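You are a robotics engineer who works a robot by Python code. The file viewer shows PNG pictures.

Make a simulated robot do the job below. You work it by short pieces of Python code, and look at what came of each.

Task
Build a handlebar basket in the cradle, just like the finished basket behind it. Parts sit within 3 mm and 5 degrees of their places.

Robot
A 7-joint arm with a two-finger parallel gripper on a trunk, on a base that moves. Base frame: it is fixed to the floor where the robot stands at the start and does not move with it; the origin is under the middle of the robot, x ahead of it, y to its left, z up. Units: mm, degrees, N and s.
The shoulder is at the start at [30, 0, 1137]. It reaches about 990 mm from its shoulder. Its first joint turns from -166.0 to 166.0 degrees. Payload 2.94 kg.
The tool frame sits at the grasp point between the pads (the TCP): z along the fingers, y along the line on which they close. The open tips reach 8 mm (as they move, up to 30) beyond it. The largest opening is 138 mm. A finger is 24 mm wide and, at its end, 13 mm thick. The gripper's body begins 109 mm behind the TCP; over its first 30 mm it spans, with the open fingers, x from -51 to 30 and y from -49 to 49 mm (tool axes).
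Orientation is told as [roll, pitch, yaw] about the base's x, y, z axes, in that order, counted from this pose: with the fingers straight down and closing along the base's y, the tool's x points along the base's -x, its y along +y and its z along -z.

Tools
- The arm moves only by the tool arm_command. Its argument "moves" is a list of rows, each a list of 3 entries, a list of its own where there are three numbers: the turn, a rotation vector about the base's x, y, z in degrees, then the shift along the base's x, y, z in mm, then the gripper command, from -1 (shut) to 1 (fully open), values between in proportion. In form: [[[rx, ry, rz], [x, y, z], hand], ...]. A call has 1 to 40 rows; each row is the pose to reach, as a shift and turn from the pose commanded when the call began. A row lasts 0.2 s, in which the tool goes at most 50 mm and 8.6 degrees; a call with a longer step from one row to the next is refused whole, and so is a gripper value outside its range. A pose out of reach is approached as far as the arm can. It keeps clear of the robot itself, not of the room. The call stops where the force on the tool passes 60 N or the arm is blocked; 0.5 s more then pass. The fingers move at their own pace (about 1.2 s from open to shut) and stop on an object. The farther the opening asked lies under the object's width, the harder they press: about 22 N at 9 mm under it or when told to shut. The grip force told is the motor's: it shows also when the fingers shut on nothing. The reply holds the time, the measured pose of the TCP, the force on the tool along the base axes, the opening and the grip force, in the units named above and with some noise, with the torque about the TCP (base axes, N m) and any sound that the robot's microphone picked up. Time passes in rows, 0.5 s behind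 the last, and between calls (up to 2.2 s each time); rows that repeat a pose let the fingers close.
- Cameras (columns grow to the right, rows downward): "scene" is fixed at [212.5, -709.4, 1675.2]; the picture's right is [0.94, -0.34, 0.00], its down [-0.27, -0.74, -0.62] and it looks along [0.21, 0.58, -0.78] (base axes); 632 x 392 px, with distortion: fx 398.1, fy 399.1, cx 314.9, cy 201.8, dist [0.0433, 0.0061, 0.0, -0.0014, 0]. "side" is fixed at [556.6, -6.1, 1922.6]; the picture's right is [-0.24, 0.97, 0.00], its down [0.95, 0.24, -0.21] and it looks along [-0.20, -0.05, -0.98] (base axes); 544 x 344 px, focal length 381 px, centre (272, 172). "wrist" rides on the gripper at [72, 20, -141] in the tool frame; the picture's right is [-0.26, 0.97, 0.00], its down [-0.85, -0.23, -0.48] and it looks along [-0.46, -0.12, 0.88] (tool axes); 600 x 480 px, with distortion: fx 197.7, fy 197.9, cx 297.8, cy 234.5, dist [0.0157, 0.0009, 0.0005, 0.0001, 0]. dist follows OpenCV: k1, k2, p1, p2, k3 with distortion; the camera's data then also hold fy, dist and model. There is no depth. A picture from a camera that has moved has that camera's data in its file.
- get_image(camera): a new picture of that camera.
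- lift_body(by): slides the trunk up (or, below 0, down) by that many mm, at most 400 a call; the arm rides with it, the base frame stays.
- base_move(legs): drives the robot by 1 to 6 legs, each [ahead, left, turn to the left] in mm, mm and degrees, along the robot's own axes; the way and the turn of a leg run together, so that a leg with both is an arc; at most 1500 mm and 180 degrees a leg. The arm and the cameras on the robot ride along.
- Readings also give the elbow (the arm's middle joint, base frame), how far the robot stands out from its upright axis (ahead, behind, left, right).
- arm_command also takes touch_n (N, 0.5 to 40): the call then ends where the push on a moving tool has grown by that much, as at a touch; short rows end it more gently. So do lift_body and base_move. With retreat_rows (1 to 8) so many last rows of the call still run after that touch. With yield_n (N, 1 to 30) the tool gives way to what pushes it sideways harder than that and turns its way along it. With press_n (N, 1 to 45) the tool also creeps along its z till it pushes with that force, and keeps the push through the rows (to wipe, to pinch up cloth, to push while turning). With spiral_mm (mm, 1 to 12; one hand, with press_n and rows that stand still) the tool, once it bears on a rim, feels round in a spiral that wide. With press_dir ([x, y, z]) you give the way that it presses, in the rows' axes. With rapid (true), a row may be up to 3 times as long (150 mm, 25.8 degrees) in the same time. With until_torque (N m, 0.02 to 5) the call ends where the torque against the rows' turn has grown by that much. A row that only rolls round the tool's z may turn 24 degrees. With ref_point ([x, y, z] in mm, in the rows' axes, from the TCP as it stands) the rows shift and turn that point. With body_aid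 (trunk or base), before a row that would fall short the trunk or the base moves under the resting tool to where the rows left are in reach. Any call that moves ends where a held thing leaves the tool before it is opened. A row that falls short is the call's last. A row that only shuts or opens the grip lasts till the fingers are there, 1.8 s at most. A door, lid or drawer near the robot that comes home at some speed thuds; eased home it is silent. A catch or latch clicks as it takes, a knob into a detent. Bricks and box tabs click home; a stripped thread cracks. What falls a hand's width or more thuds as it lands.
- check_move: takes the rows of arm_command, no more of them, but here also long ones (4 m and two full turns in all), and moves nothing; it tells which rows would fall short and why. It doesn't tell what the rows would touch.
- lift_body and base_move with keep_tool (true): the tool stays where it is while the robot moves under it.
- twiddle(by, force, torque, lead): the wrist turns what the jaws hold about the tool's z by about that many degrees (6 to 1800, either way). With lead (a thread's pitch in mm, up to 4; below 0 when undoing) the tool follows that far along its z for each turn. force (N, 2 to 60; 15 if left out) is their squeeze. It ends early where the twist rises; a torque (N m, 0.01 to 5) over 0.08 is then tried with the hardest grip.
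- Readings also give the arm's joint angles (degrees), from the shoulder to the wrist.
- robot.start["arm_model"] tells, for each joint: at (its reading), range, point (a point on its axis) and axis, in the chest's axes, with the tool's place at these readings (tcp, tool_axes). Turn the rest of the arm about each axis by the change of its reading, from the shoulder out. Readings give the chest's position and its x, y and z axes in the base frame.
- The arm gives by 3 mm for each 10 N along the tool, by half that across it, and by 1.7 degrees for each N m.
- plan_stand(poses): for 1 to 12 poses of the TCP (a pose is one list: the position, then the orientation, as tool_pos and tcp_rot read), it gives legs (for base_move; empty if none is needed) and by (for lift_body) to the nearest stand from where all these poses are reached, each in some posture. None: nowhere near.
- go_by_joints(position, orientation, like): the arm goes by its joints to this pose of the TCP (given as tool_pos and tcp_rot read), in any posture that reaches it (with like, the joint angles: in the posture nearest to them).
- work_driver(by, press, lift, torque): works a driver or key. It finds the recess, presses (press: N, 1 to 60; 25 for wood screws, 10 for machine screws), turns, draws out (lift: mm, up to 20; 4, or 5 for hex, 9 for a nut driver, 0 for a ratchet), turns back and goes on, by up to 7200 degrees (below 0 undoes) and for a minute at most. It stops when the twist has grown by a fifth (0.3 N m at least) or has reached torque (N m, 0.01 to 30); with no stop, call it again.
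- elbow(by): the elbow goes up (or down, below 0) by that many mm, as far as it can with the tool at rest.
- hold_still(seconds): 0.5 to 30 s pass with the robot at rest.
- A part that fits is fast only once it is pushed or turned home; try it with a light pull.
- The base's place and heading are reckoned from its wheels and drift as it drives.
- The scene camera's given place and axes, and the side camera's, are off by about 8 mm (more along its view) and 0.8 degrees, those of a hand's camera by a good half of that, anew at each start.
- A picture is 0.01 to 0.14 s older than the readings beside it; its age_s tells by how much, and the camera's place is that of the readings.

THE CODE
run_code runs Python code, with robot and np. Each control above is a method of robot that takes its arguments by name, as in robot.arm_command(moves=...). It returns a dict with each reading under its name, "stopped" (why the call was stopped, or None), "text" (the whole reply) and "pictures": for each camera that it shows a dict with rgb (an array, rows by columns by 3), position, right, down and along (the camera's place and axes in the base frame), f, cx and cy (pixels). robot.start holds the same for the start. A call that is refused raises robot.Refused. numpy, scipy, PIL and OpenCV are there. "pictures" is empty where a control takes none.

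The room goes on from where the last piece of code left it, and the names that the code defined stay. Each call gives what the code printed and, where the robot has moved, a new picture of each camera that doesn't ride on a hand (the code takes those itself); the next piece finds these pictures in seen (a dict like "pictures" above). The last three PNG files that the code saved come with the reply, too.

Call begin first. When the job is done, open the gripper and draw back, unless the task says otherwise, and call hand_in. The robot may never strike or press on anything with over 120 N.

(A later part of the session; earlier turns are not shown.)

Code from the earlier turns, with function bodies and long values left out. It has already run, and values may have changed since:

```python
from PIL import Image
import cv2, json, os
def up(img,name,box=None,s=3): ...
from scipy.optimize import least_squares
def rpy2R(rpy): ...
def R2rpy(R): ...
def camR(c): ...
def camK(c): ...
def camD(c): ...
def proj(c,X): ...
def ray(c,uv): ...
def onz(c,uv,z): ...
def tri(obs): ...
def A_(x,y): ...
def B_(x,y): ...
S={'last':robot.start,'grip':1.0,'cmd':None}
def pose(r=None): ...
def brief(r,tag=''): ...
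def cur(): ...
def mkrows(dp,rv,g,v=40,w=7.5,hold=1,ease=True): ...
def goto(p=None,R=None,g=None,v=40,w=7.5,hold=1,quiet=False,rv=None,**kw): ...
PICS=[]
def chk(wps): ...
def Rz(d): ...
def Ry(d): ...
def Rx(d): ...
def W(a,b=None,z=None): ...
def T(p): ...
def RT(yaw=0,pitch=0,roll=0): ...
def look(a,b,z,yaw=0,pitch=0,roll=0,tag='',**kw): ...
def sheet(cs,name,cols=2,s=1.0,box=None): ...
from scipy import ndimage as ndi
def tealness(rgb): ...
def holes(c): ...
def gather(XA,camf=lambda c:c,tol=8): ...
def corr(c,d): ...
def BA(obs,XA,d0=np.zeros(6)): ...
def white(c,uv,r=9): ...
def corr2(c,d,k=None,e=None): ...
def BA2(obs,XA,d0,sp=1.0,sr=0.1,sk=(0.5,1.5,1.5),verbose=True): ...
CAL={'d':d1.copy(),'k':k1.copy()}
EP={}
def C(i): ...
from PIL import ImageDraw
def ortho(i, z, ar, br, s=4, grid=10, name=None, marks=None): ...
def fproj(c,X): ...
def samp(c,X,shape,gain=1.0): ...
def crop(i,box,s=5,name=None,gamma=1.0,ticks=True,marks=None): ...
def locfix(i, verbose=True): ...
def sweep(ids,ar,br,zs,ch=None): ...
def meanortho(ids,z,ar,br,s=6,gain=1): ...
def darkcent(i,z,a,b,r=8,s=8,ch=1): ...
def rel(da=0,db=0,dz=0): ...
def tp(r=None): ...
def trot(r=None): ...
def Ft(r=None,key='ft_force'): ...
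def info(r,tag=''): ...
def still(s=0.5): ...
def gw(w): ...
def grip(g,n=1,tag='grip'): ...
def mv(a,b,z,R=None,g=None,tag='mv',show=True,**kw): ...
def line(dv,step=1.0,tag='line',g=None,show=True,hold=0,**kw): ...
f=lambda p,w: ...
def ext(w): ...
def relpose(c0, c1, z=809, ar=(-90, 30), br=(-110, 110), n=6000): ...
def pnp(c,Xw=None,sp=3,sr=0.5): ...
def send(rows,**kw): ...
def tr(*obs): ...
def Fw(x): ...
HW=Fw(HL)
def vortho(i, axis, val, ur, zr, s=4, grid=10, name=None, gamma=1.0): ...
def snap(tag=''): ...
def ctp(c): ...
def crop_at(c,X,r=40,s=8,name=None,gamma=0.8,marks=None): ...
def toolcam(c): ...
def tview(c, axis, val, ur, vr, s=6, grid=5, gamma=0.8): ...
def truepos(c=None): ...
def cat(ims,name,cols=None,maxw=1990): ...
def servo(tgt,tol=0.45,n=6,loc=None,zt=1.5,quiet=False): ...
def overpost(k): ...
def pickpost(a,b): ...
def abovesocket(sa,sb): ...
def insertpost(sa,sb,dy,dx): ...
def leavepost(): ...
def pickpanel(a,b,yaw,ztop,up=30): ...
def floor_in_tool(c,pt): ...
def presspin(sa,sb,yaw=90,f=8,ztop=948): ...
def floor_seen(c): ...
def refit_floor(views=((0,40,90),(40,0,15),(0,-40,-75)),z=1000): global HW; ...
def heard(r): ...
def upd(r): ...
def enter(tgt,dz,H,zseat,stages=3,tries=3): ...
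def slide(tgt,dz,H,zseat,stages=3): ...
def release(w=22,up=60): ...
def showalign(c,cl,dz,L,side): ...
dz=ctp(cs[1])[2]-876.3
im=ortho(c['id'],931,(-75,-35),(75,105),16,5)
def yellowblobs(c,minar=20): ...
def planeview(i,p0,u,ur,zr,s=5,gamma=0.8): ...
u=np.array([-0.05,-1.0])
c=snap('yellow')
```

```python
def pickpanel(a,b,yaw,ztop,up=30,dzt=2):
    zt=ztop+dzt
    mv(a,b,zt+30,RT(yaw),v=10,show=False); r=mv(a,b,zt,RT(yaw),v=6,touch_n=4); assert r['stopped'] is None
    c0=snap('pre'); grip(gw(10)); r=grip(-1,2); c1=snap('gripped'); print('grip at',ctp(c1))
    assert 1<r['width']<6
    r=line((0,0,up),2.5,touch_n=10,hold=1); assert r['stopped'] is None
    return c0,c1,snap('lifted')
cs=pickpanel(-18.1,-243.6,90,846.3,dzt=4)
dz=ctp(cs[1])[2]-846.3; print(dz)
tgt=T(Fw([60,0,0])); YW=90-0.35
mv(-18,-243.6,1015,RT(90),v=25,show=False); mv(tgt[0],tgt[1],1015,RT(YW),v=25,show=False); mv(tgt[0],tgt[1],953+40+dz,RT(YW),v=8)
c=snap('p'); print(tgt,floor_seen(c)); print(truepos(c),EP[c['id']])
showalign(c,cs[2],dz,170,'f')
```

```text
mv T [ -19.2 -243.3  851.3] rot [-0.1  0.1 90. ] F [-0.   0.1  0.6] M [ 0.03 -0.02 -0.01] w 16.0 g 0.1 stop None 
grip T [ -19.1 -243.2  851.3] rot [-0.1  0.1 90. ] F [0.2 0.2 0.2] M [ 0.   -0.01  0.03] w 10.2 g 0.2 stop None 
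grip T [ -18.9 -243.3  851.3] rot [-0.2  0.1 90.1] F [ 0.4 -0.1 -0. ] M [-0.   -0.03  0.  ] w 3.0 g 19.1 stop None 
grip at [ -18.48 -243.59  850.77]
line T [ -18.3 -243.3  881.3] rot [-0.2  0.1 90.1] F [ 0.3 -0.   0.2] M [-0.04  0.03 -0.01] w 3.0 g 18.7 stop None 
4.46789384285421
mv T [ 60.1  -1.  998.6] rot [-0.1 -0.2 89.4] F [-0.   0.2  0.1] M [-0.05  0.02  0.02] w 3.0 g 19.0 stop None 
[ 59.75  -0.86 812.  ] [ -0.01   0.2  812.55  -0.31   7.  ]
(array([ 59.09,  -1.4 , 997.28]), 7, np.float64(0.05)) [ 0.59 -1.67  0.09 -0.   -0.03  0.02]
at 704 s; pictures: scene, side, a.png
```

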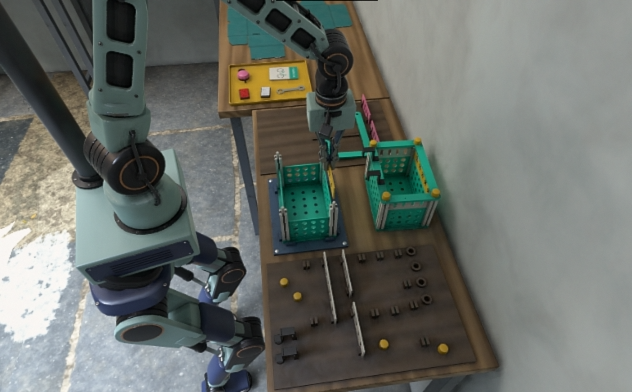

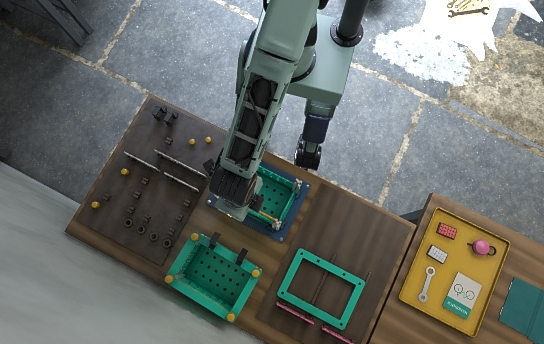

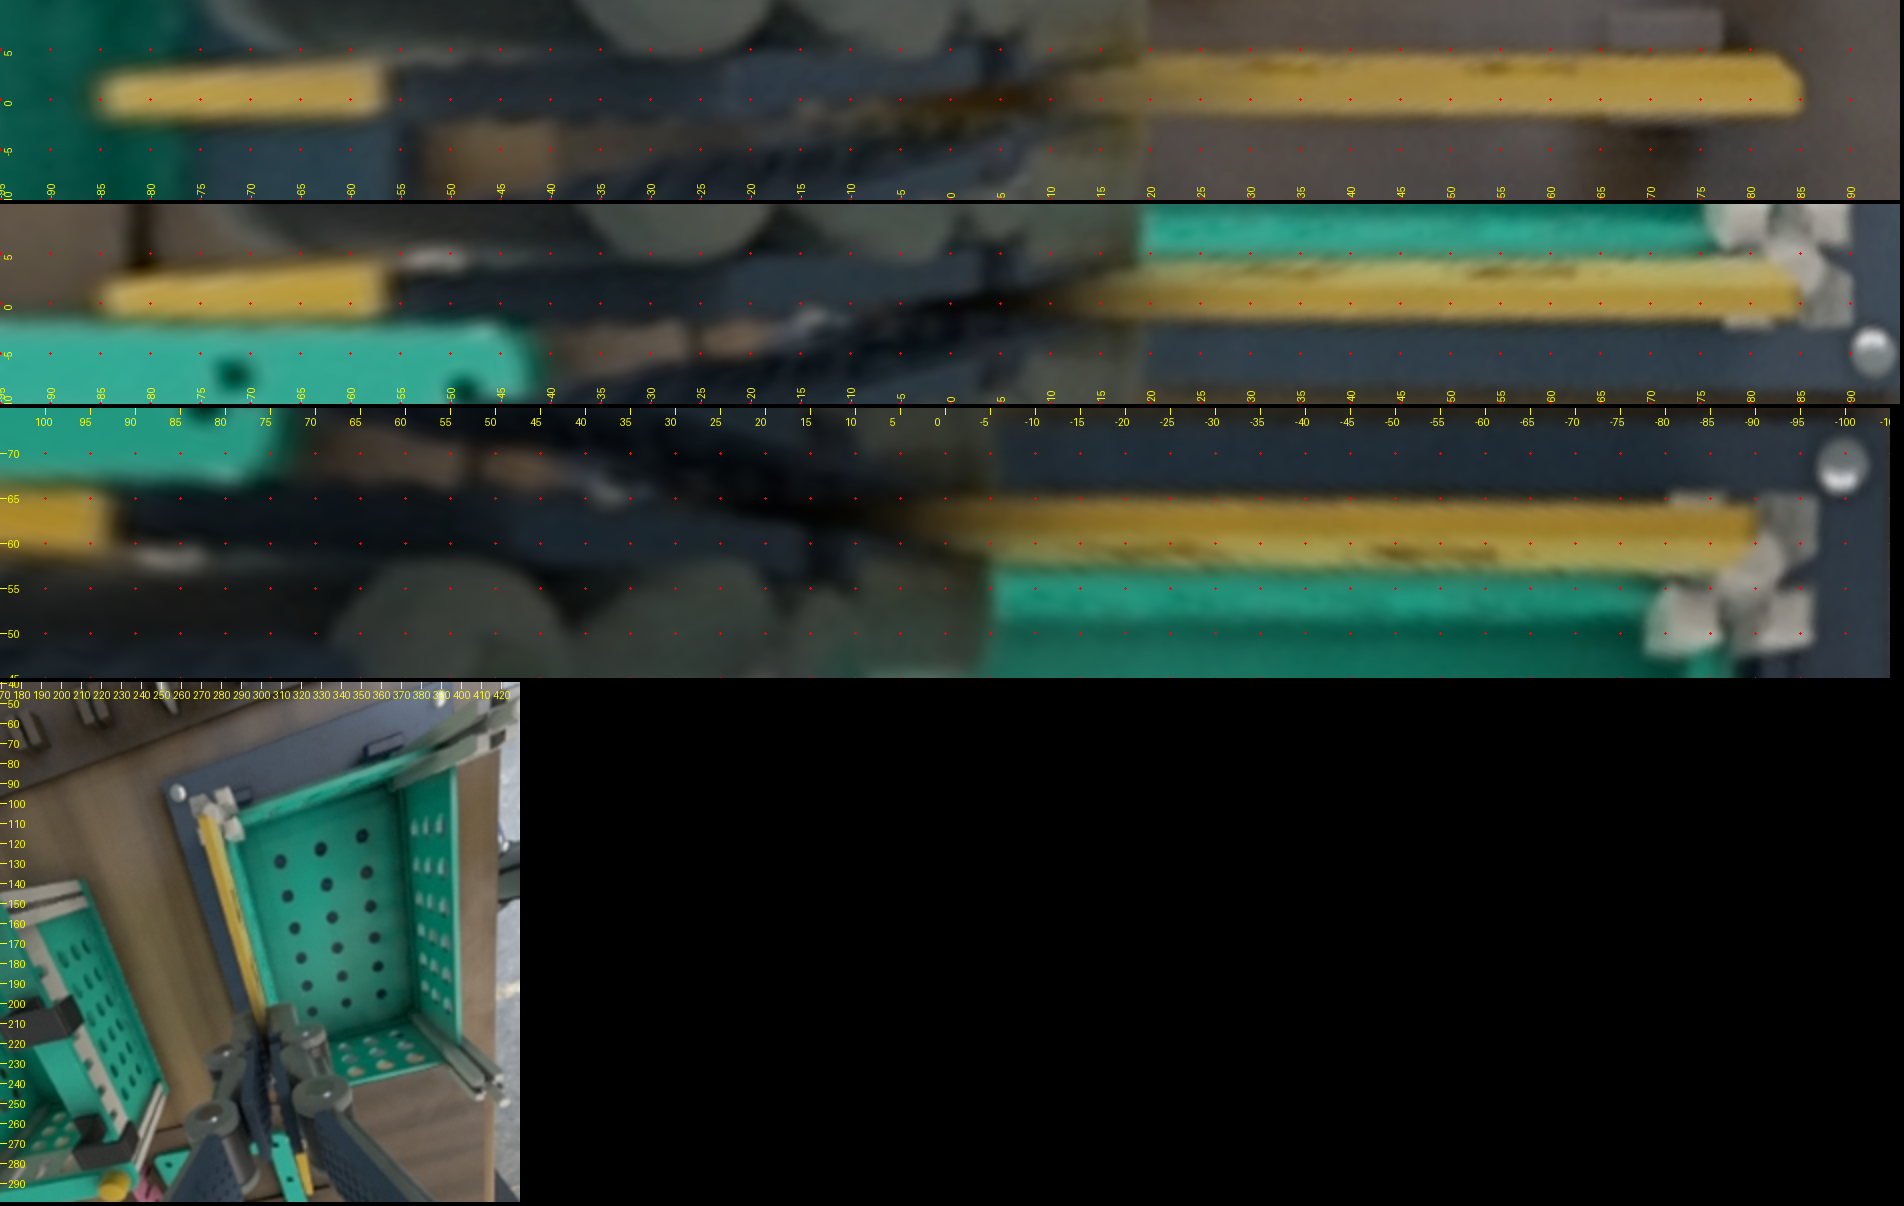

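```python
def holes_local(c,cc,Xw,rad=4.5):
    g=c['rgb'][...,1].astype(float); out=[]
    for j,X in enumerate(Xw):
        th=np.linspace(0,2*np.pi,24,endpoint=False); ring=np.c_[np.cos(th),np.sin(th),0*th]
        X=X.copy(); ok=False
        u0=fproj(cc,X[None])[0]
        if not(12<u0[0]<588 and 12<u0[1]<468): continue
        ro=fproj(cc,X+ring*rad*1.9)-u0; ri=fproj(cc,X+ring*rad*1.55)-u0; rpx=np.abs(ro).max()
        # coarse: darkest spot near the prediction
        r=int(rpx+4); x0,y0=int(round(u0[0])),int(round(u0[1]))
        if x0-r<0 or y0-r<0 or x0+r>599 or y0+r>479: continue
        P=g[y0-r:y0+r+1,x0-r:x0+r+1]; yy,xx=np.mgrid[y0-r:y0+r+1,x0-r:x0+r+1]
        Ps=ndi.gaussian_filter(P,rpx/4)+1e3*(np.hypot(xx-u0[0],yy-u0[1])>4); k=Ps.argmin(); u=np.array([xx.ravel()[k],yy.ravel()[k]],float)
        for it in range(3):
            rv=ndi.map_coordinates(g,(u+ro).T[::-1],order=1); rr=ndi.map_coordinates(c['rgb'][...,0].astype(float),(u+ro).T[::-1],order=1)
            A=np.c_[ro,np.ones(24)]; co=np.linalg.lstsq(A,rv,rcond=None)[0]; bg=co[0]*(xx-u[0])+co[1]*(yy-u[1])+co[2]
            M=np.zeros(P.shape,np.uint8); cv2.fillConvexPoly(M,np.round((u+ri-[x0-r,y0-r])*16).astype(np.int32),1,shift=4)
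            d=np.clip((bg-P)/np.maximum(bg,1),0,None)*M; dm=np.percentile(d[M>0],88)
            if dm<0.25: break
            w=np.clip(d/dm-0.2,0,0.6); u=np.array([(w*xx).sum(),(w*yy).sum()])/w.sum()
        else:
            if np.std(rv-A@co)<0.05*co[2] and (rv-rr).min()>0.3*co[2]: out.append((j,u))
    return out
def pnp(c,Xw=None,sp=3,sr=0.5):
    Xw=HW if Xw is None else Xw; e=EP.get(c['id'],np.zeros(6))
    ob=holes_local(c,corr2(c,CAL['d'],CAL['k'],e),Xw)
    if len(ob)<2: return e,len(ob),0
    Xs=Xw[[o[0] for o in ob]];U=np.array([o[1] for o in ob])
    def res(e): return np.r_[((fproj(corr2(c,CAL['d'],CAL['k'],e),Xs)-U)/0.08).ravel(),e[:3]/sp,e[3:]/sr]
    s=least_squares(res,np.zeros(6),loss='soft_l1',f_scale=2)
    return s.x,len(Xs),np.sqrt((s.fun[:-6]**2).mean())*0.08
for i in (73,108,c['id']):
    e,n,rms=pnp(PICS[i],sr=0.15); print(i,e,n,rms,EP.get(i))
print(truepos(c))
mv(30,60,1010,RT(YW),v=20,show=False,hold=2); c2=snap('p'); print(truepos(c2))
mv(0,0,1010,RT(YW),v=20,show=False,hold=2); c3=snap('p'); print(truepos(c3))
def pinviews(cl,corners=((60,90),(60,-90),(-60,90),(-60,-90)),z=948.5):
    ims=[]
    for sa,sb in corners:
        p=T(Fw([sa,sb,0])); ar=(p[0]-11,p[0]+11);br=(p[1]-11,p[1]+11)
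        for k in cl:
            im=ortho(k['id'],z,ar,br,12,5); dr=ImageDraw.Draw(im); m=132; dr.ellipse([m-42,m-42,m+42,m+42],outline=(255,0,255)); ims.append(im)
    return ims
cat(pinviews([c,c2,c3]),'a.png',6)
```

```text
73 [-0.8  -0.33  1.24 -0.05  0.   -0.22] 18 0.03359870586043487 None
108 [ 0.24 -0.47  1.08 -0.09  0.03  0.13] 18 0.042986288141662644 [ 0.66 -0.28  0.85 -0.1   0.01  0.31]
216 [ 0.89 -1.73  1.09 -0.01  0.06  0.11] 18 0.048246913441685246 [ 0.59 -1.67  0.09 -0.   -0.03  0.02]
(array([ 59.39,  -1.4 , 998.28]), 18, np.float64(0.05))
(array([  30.63,   58.84, 1011.34]), 13, np.float64(0.03))
(array([  -0.61,   -1.23, 1010.61]), 11, np.float64(0.04))
at 707 s; pictures: scene, side, a.png
```

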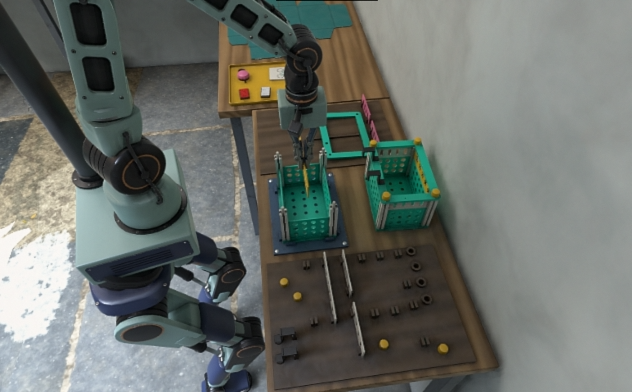

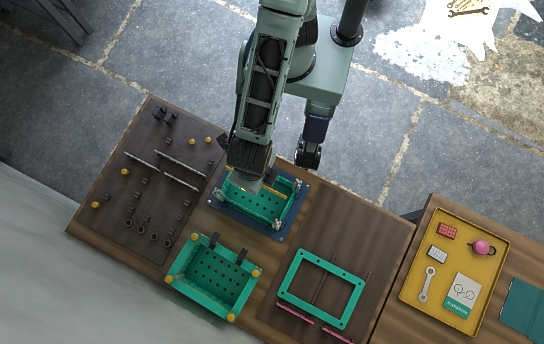

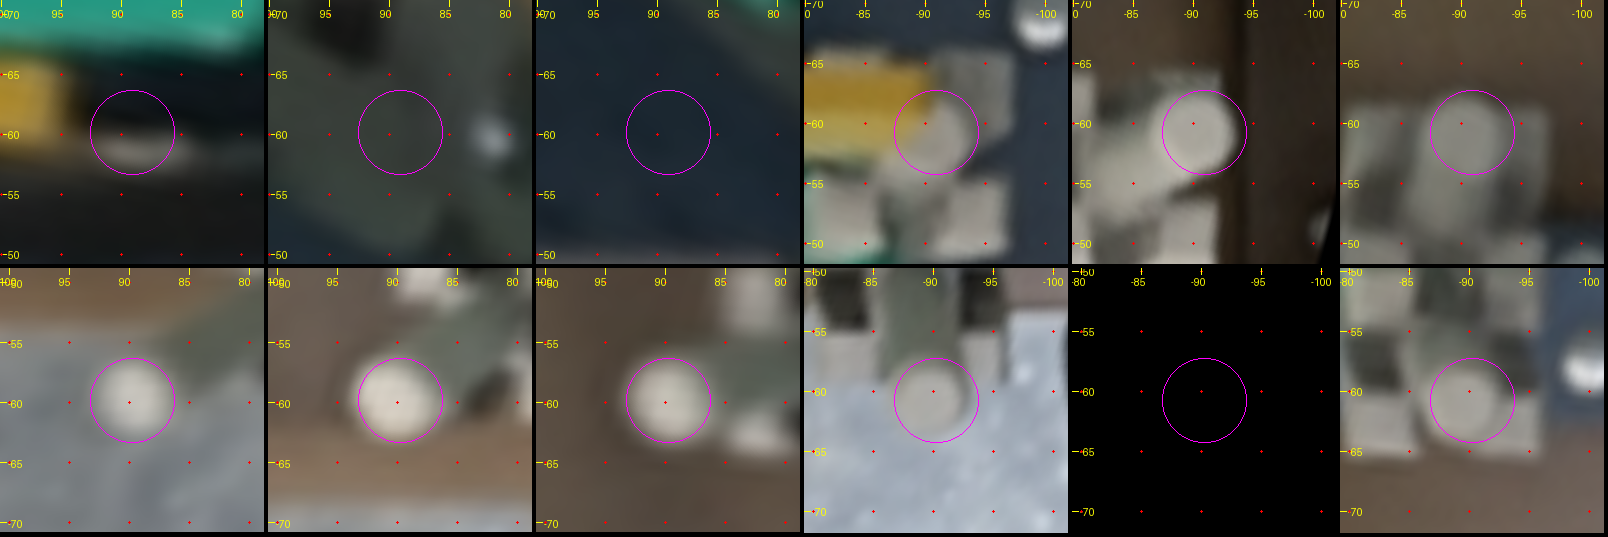

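```python
mv(59.6,-0.5,1010,RT(YW),v=20,show=False); mv(59.6,-0.5,953+40+dz,RT(YW),v=6,show=False)
r=slide((59.6,-0.5),dz,40,890.5,stages=2)
crop(-1,(150,40,480,330),3,'a.png',0.8)
```

```text
pins T [ 60.4   0.5 981.3] rot [-0.1  0.2 89.6] F [-0.2  0.5 -0.2] M [ 0.03 -0.01  0.01] w 3.0 g 18.7 stop None 
   at [ 59.26  -0.61 976.73]
   SOUND (716.5, ['heard: snap'], array([ 60.,  -1., 974.]))
enter T [ 60.3  -0.9 974.4] rot [-0.1  0.3 89.6] F [0.2 0.2 0.6] M [-0.07  0.02  0.02] w 3.0 g 18.9 stop stopped in row 5: the force on the tool changed by as much as was asked; the commanded pose now lies on the row's line, as far along as the tool got heard: snap
   blocked at (array([ 60.4 ,  -1.9 , 974.69]), 17, np.float64(0.04))
   at [ 59.74  -0.08 977.99]
   SOUND (725.1, ['heard: pop'], array([ 60.,   1., 968.]))
enter T [ 59.5   0.7 968.5] rot [ 0.   0.2 89.6] F [ 0.1 -0.2  0. ] M [ 0.01  0.   -0.02] w 3.0 g 19.1 stop None heard: pop
   at [ 58.8    0.06 968.66] 17 err [ 0.8  -0.56]
slide T [ 57.8  -0.1 954.4] rot [ 0.   0.2 89.6] F [ 0.8  0.2 -0.2] M [ 0.01 -0.02 -0.03] w 3.0 g 18.5 stop None 
   at [ 58.1   -1.26 954.12] 17 err [1.5  0.76]
slide T [ 60.7  -0.2 940.4] rot [ 0.   0.2 89.6] F [-0.2  0.3 -0.1] M [ 0.01 -0.01  0.02] w 3.0 g 18.5 stop None 
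seat T [ 61.2  -0.2 934.5] rot [ 0.   0.1 89.6] F [0.7 0.2 0.5] M [0.04 0.03 0.02] w 3.0 g 19.2 stop stopped in row 15: the force on the tool changed by as much as was asked; the commanded pose now lies on the row's line, as far along as the tool got 
   seated (array([ 60.89,  -0.55, 934.74]), 17, np.float64(0.05)) lower edge 890.2704356746717
at 733 s; pictures: scene, side, a.png
```

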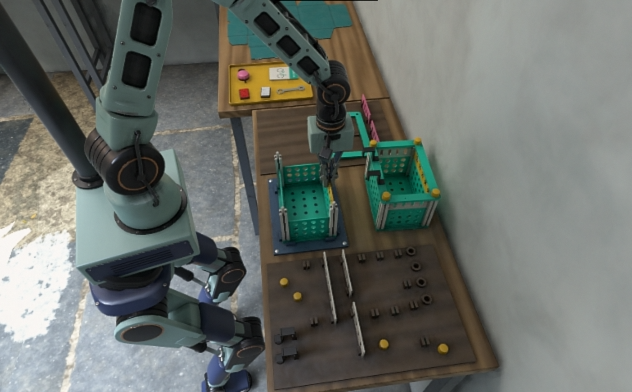

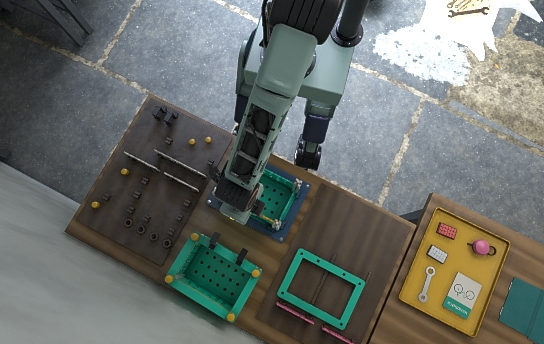

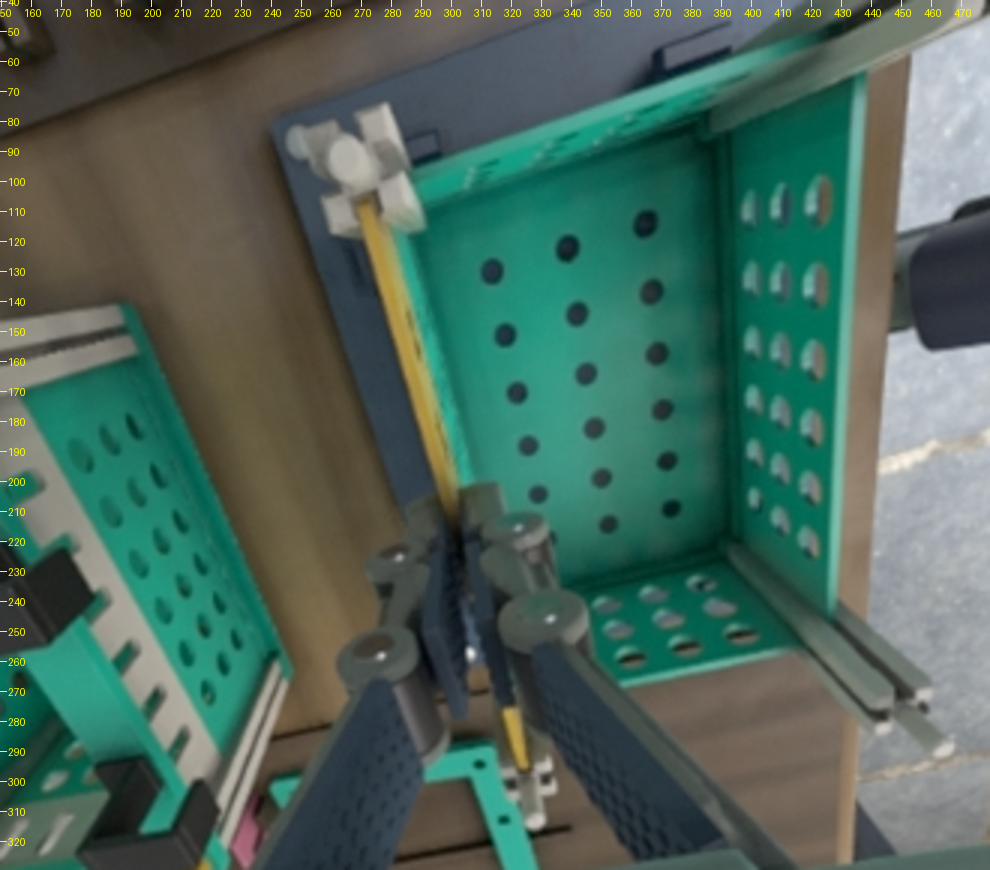

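```python
release(18,50)
mv(40,-150,1030,RT(0),show=False); mv(27.8,-243.5,1030,RT(-90),show=False); mv(27.8,-243.5,900,RT(-90),v=20)
c0=snap('white'); ortho(c0['id'],846.3,(13,43),(-340,-145),9,5,name='b.png')
cs=pickpanel(27.7,-243.4,-90,846.3,dzt=4)
dz=ctp(cs[1])[2]-846.3; print(dz)
tgt=T(Fw([-60,0,0])); YW=-90-0.35
mv(27.7,-243.6,1015,RT(-90),v=25,show=False); mv(tgt[0],tgt[1],1015,RT(YW),v=25,show=False); mv(tgt[0],tgt[1],953+40+dz,RT(YW),v=8)
c=snap('p'); print(tgt,floor_seen(c)); print(truepos(c),EP[c['id']])
showalign(c,cs[2],dz,170,'n')
```

```text
grip T [ 61.2  -0.3 934.5] rot [ 0.   0.1 89.6] F [ 0.2 -0.1  0.1] M [ 0.01 -0.01 -0.02] w 18.0 g 0.1 stop None 
mv T [  27.3 -242.3  900.6] rot [  0.   -0.2 -89.8] F [-0.2  0.3  0.3] M [-0.01  0.04  0.  ] w 18.0 g 0.1 stop None 
mv T [  26.9 -242.2  849.1] rot [  0.   -0.2 -89.8] F [-0.3 -1.  -0.4] M [-0.01 -0.04  0.01] w 18.0 g 0.0 stop None 
grip T [  27.  -242.   849.3] rot [  0.    0.2 -90.2] F [ 0.1  0.2 -0. ] M [-0.03 -0.01 -0.02] w 10.0 g 0.0 stop None 
grip T [  27.  -242.2  849.2] rot [  0.    0.2 -90.1] F [ 0.3  0.1 -0.1] M [0.01 0.02 0.03] w 2.6 g 18.9 stop None 
grip at [  27.45 -242.76  849.9 ]
line T [  28.3 -243.9  880.9] rot [  0.    0.2 -90.2] F [-0.  -0.9 -0.3] M [ 0.02 -0.02 -0.02] w 2.6 g 19.3 stop None 
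3.5973625806147993
mv T [-59.5  -0.4 997.7] rot [ -0.3   0.  -90.6] F [0.3 0.7 0.9] M [ 0.01  0.01 -0.04] w 2.6 g 18.8 stop None 
[-60.25  -0.25 812.  ] [ -0.32   0.08 811.88  -0.37  18.  ]
(array([-59.9 ,  -1.19, 997.01]), 18, np.float64(0.05)) [-0.42 -0.14  0.37 -0.01 -0.04  0.07]
at 760 s; pictures: scene, side, b.png, a.png
```

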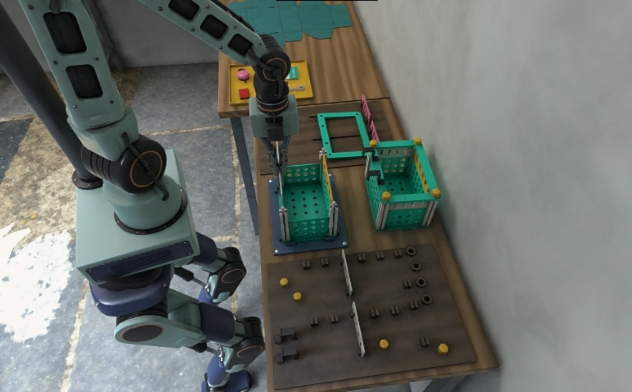

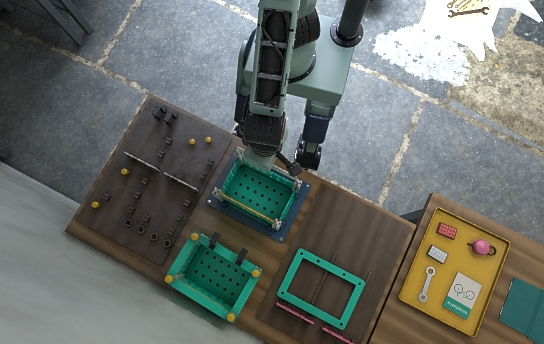

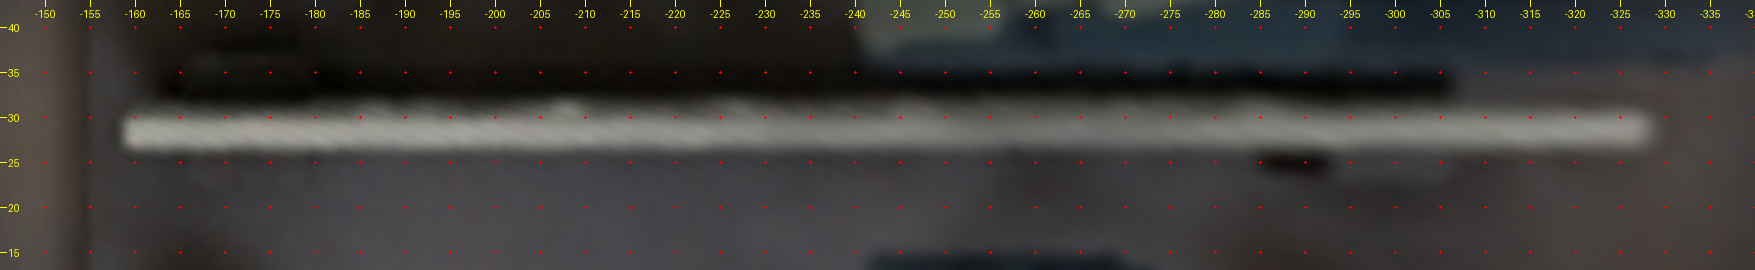

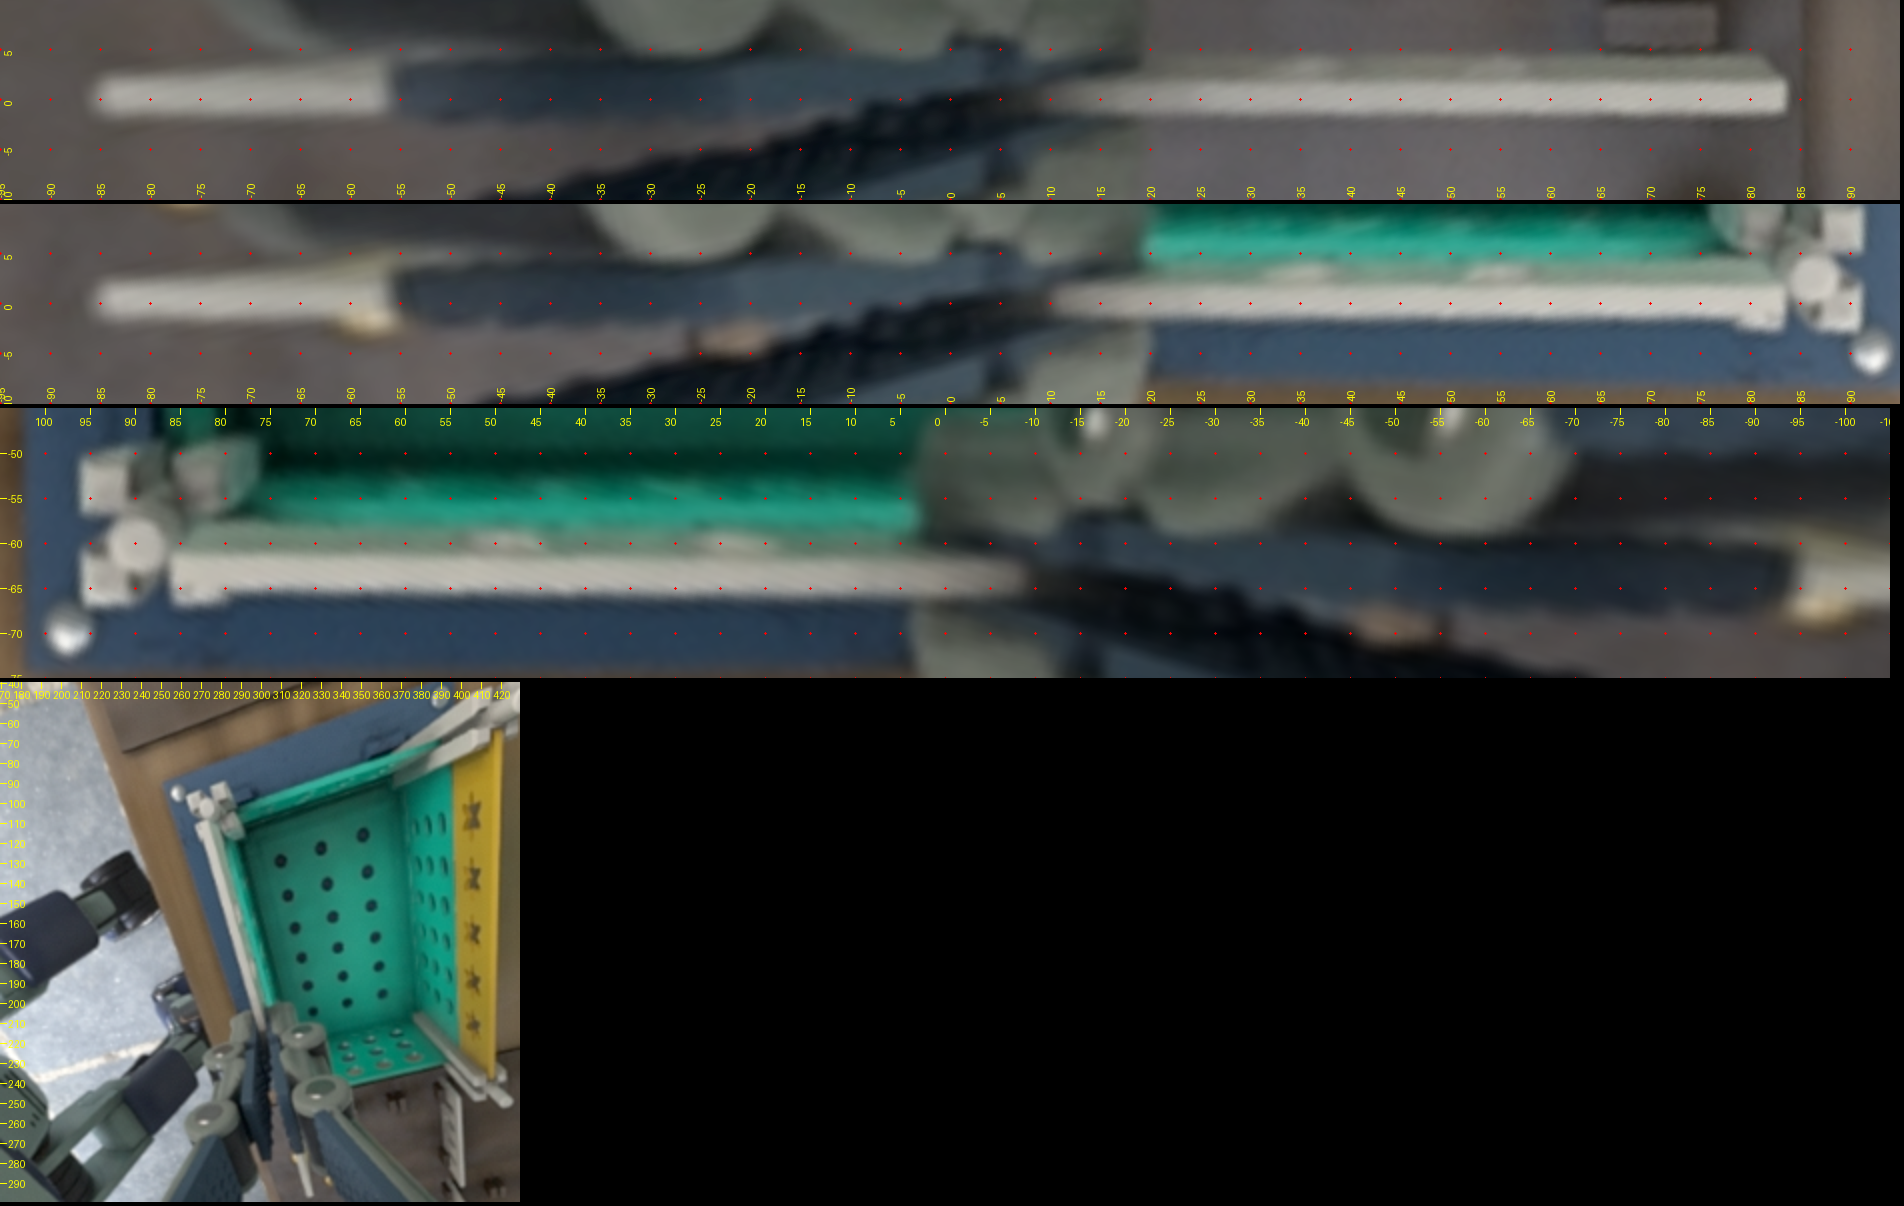

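```python
goto(R=RT(-90.3),quiet=True)
r=slide((-60.7,1.2),dz,40,890.5,stages=2)
crop(-1,(150,40,480,330),3,'a.png',0.8)
```

```text
pins T [-60.7   0.9 978.9] rot [  0.1   0.1 -90.6] F [ 0.2 -1.6 -0.1] M [ 0.03 -0.02  0.  ] w 2.6 g 19.6 stop None 
   at [-60.75   1.04 976.84]
enter T [-60.7   1.9 967.5] rot [  0.1   0.1 -90.6] F [0.1 0.1 0.1] M [ 0.01  0.   -0.02] w 2.6 g 18.8 stop None 
   at [-61.27   1.1  967.49] 17 err [0.57 0.1 ]
slide T [-61.    2.7 953.8] rot [  0.2   0.1 -90.6] F [-0.1  0.5 -0.5] M [-0.01  0.01  0.02] w 2.6 g 19.1 stop None 
   at [-61.17   1.5  953.39] 17 err [ 0.47 -0.3 ]
slide T [-58.9   2.1 939.1] rot [  0.1   0.1 -90.5] F [0.4 0.4 0.9] M [-0.01 -0.   -0.01] w 2.6 g 19.3 stop None 
seat T [-60.3   1.  933.7] rot [  0.1   0.2 -90.6] F [-0.9  0.   1. ] M [0.06 0.04 0.02] w 2.6 g 19.3 stop stopped in row 13: the force on the tool changed by as much as was asked; the commanded pose now lies on the row's line, as far along as the tool got 
   seated (array([-60.38,   0.95, 934.72]), 16, np.float64(0.05)) lower edge 891.1196087577279
at 777 s; pictures: scene, side, a.png
```

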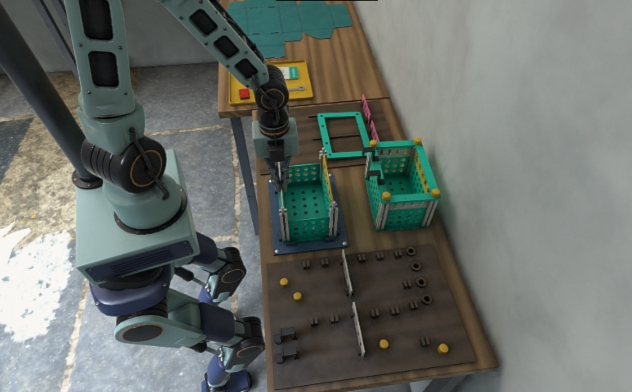

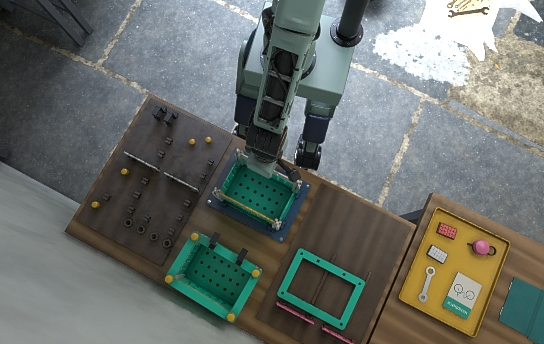

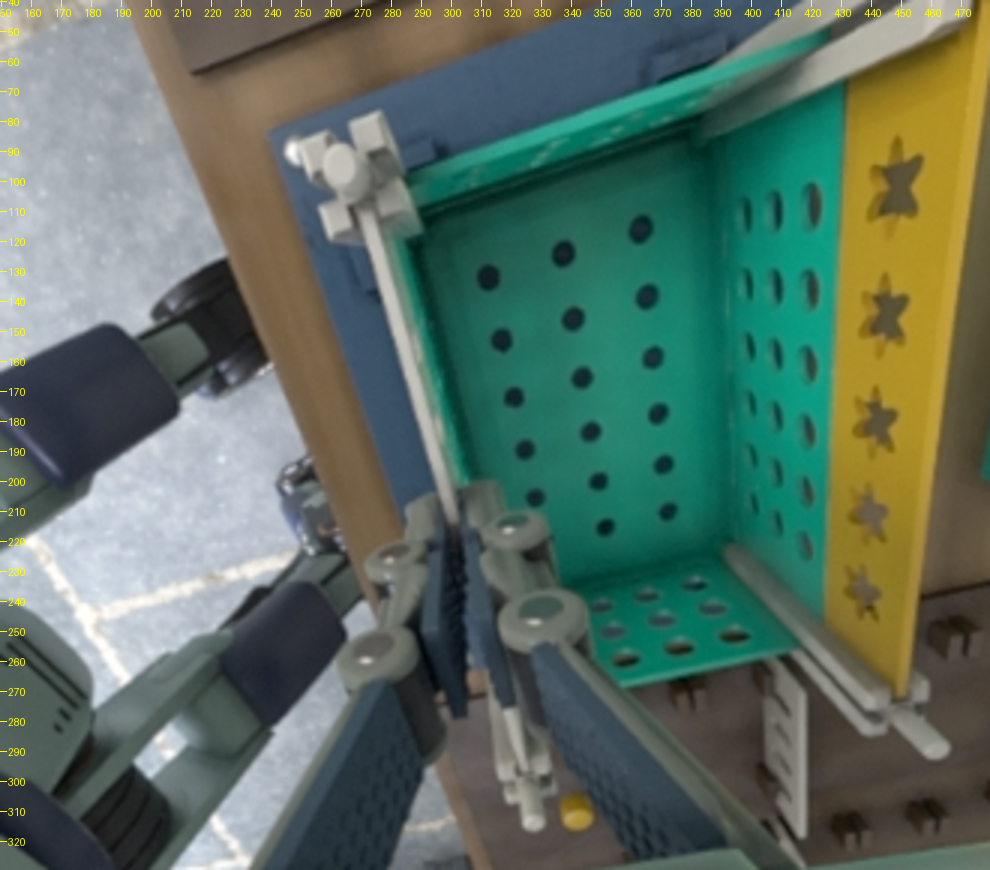

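```python
release(18,50)
mv(40,-150,1030,RT(0),show=False); mv(73.7,-213.8,1030,RT(90),show=False); mv(73.7,-213.8,900,RT(90),v=20)
c0=snap('white'); ortho(c0['id'],846.3,(60,90),(-410,-145),7,5,name='b.png')
cs=pickpanel(73.8,-213.8,90,846.3,dzt=4)
dz=ctp(cs[1])[2]-846.3; print(dz)
tgt=T(Fw([0,-90,0])); YW=-0.35
mv(73.8,-213.8,1015,RT(90),v=25,show=False); mv(30,-180,1015,RT(YW),v=25,w=6,show=False); mv(tgt[0],tgt[1],1015,RT(YW),v=25,show=False); mv(tgt[0],tgt[1],953+40+dz,RT(YW),v=8)
c=snap('p'); print(tgt,floor_seen(c)); print(truepos(c),EP[c['id']])
showalign(c,cs[2],dz,110,'r')
```

```text
grip T [-60.3   1.  933.7] rot [  0.1   0.2 -90.6] F [-0.1  0.2  0.4] M [ 0.   -0.01 -0.01] w 17.9 g 0.0 stop None 
mv T [  73.2 -213.4  900.2] rot [ 0.1 -0.1 90. ] F [0.2 0.6 0.1] M [ 0.03 -0.    0.02] w 17.9 g 0.0 stop None 
mv T [  75.  -213.2  851. ] rot [ 0.1 -0.1 90. ] F [ 0.1  0.5 -0.7] M [0.01 0.   0.  ] w 17.9 g 0.0 stop None 
grip T [  75.  -213.2  851. ] rot [ 0.1 -0.1 90. ] F [ 0.2 -0.2  0.1] M [ 0.01 -0.02  0.  ] w 10.0 g 0.0 stop None 
grip T [  74.8 -213.6  851. ] rot [ 0.1 -0.1 90. ] F [-0.3  0.1  0. ] M [-0.01  0.02 -0.04] w 2.6 g 19.2 stop None 
grip at [  73.81 -213.49  850.47]
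line T [  73.5 -212.8  880.4] rot [ 0.1 -0.1 90. ] F [-0.2  0.4  1.2] M [-0.02 -0.01  0.02] w 2.6 g 19.0 stop None 
4.165930140722367
mv T [ -0.4 -90.8 997.1] rot [ 0.  -0.1 -0.4] F [-0.4 -0.4 -0.1] M [-0.    0.02 -0.02] w 2.6 g 18.9 stop None 
[ -0.71 -90.55 812.  ] [  0.72   0.44 811.36  -0.45  18.  ]
(array([ -1.06, -91.39, 997.59]), 18, np.float64(0.05)) [-1.18 -0.31  1.35 -0.08  0.04  0.16]
at 807 s; pictures: scene, side, b.png, a.png
```

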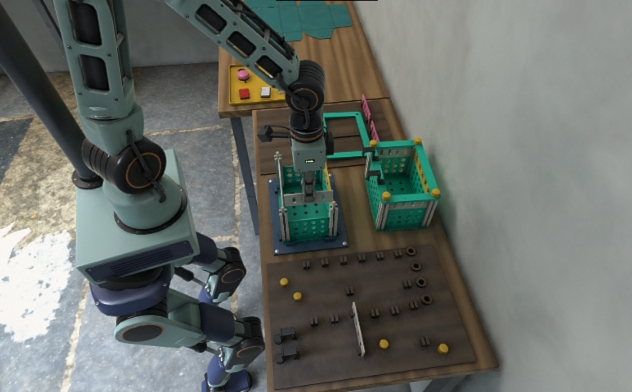

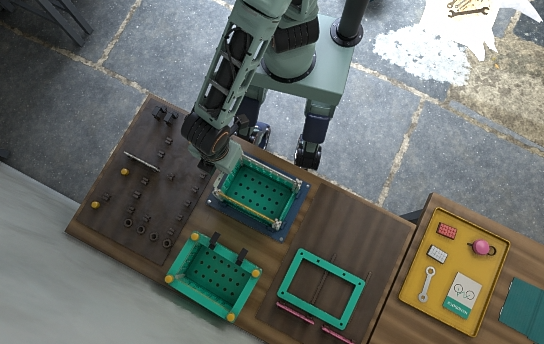

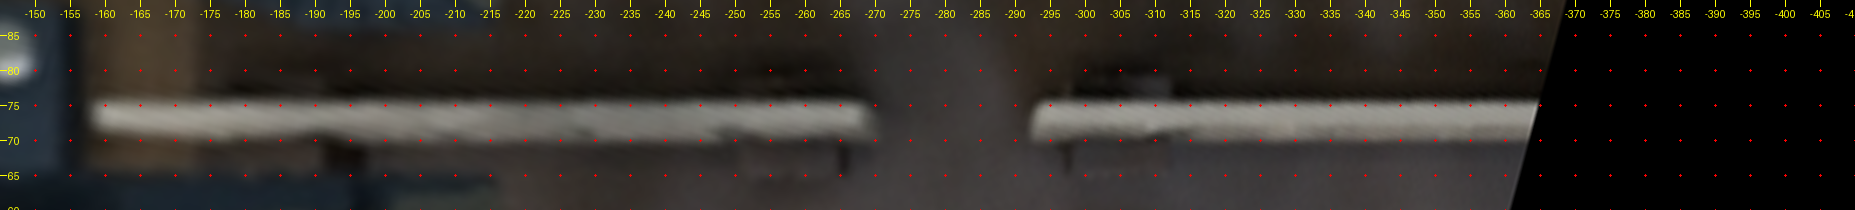

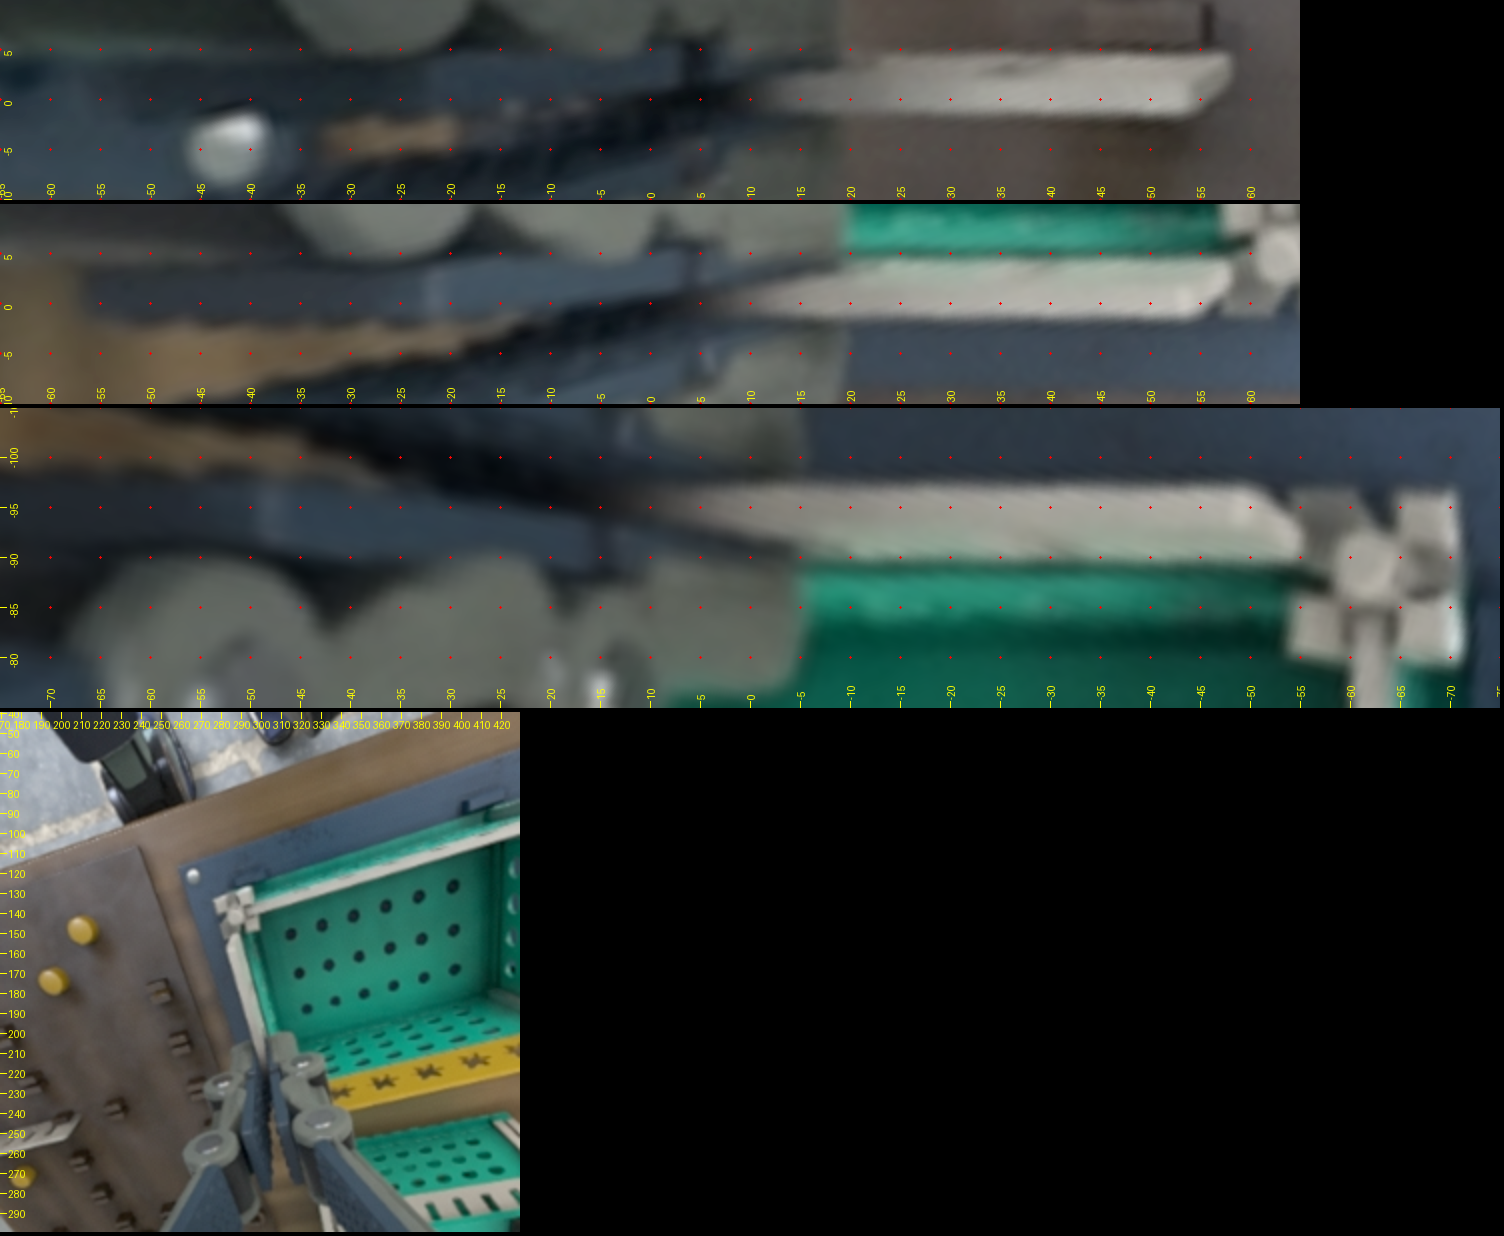

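```python
r=slide((-1.6,-90.1),dz,40,890.5,stages=2)
crop(-1,(150,40,480,330),3,'a.png',0.8)
```

```text
pins T [ -1.5 -91.  977.3] rot [ 0.  -0.1 -0.4] F [ 0.4 -0.6 -0.5] M [0.02 0.01 0.02] w 2.6 g 18.6 stop None 
   at [ -1.56 -89.81 977.43]
enter T [ -0.6 -89.2 966.9] rot [ 0.  -0.1 -0.4] F [-0.2  0.5 -0.6] M [-0.    0.02  0.01] w 2.6 g 19.1 stop None 
   at [ -1.27 -89.93 967.74] 18 err [-0.33 -0.17]
slide T [  0.2 -90.4 953.7] rot [ 0.  -0.1 -0.4] F [0.1 0.  0. ] M [-0.03  0.01 -0.03] w 2.6 g 19.1 stop None 
   at [ -1.09 -89.76 954.19] 18 err [-0.51 -0.34]
slide T [ -1.9 -89.4 936.8] rot [ 0.  -0.1 -0.4] F [ 0.1  0.3 -0.7] M [-0.02 -0.01  0.02] w 2.6 g 19.2 stop None 
seat T [ -1.3 -88.8 936. ] rot [ 0.  -0.1 -0.4] F [ 0.1 -0.1  0.7] M [-0.01 -0.    0.01] w 2.6 g 18.9 stop stopped in row 11: the force on the tool changed by as much as was asked; the commanded pose now lies on the row's line, as far along as the tool got 
   seated (array([ -1.07, -90.11, 935.76]), 18, np.float64(0.05)) lower edge 891.5950478941141
at 823 s; pictures: scene, side, a.png
```

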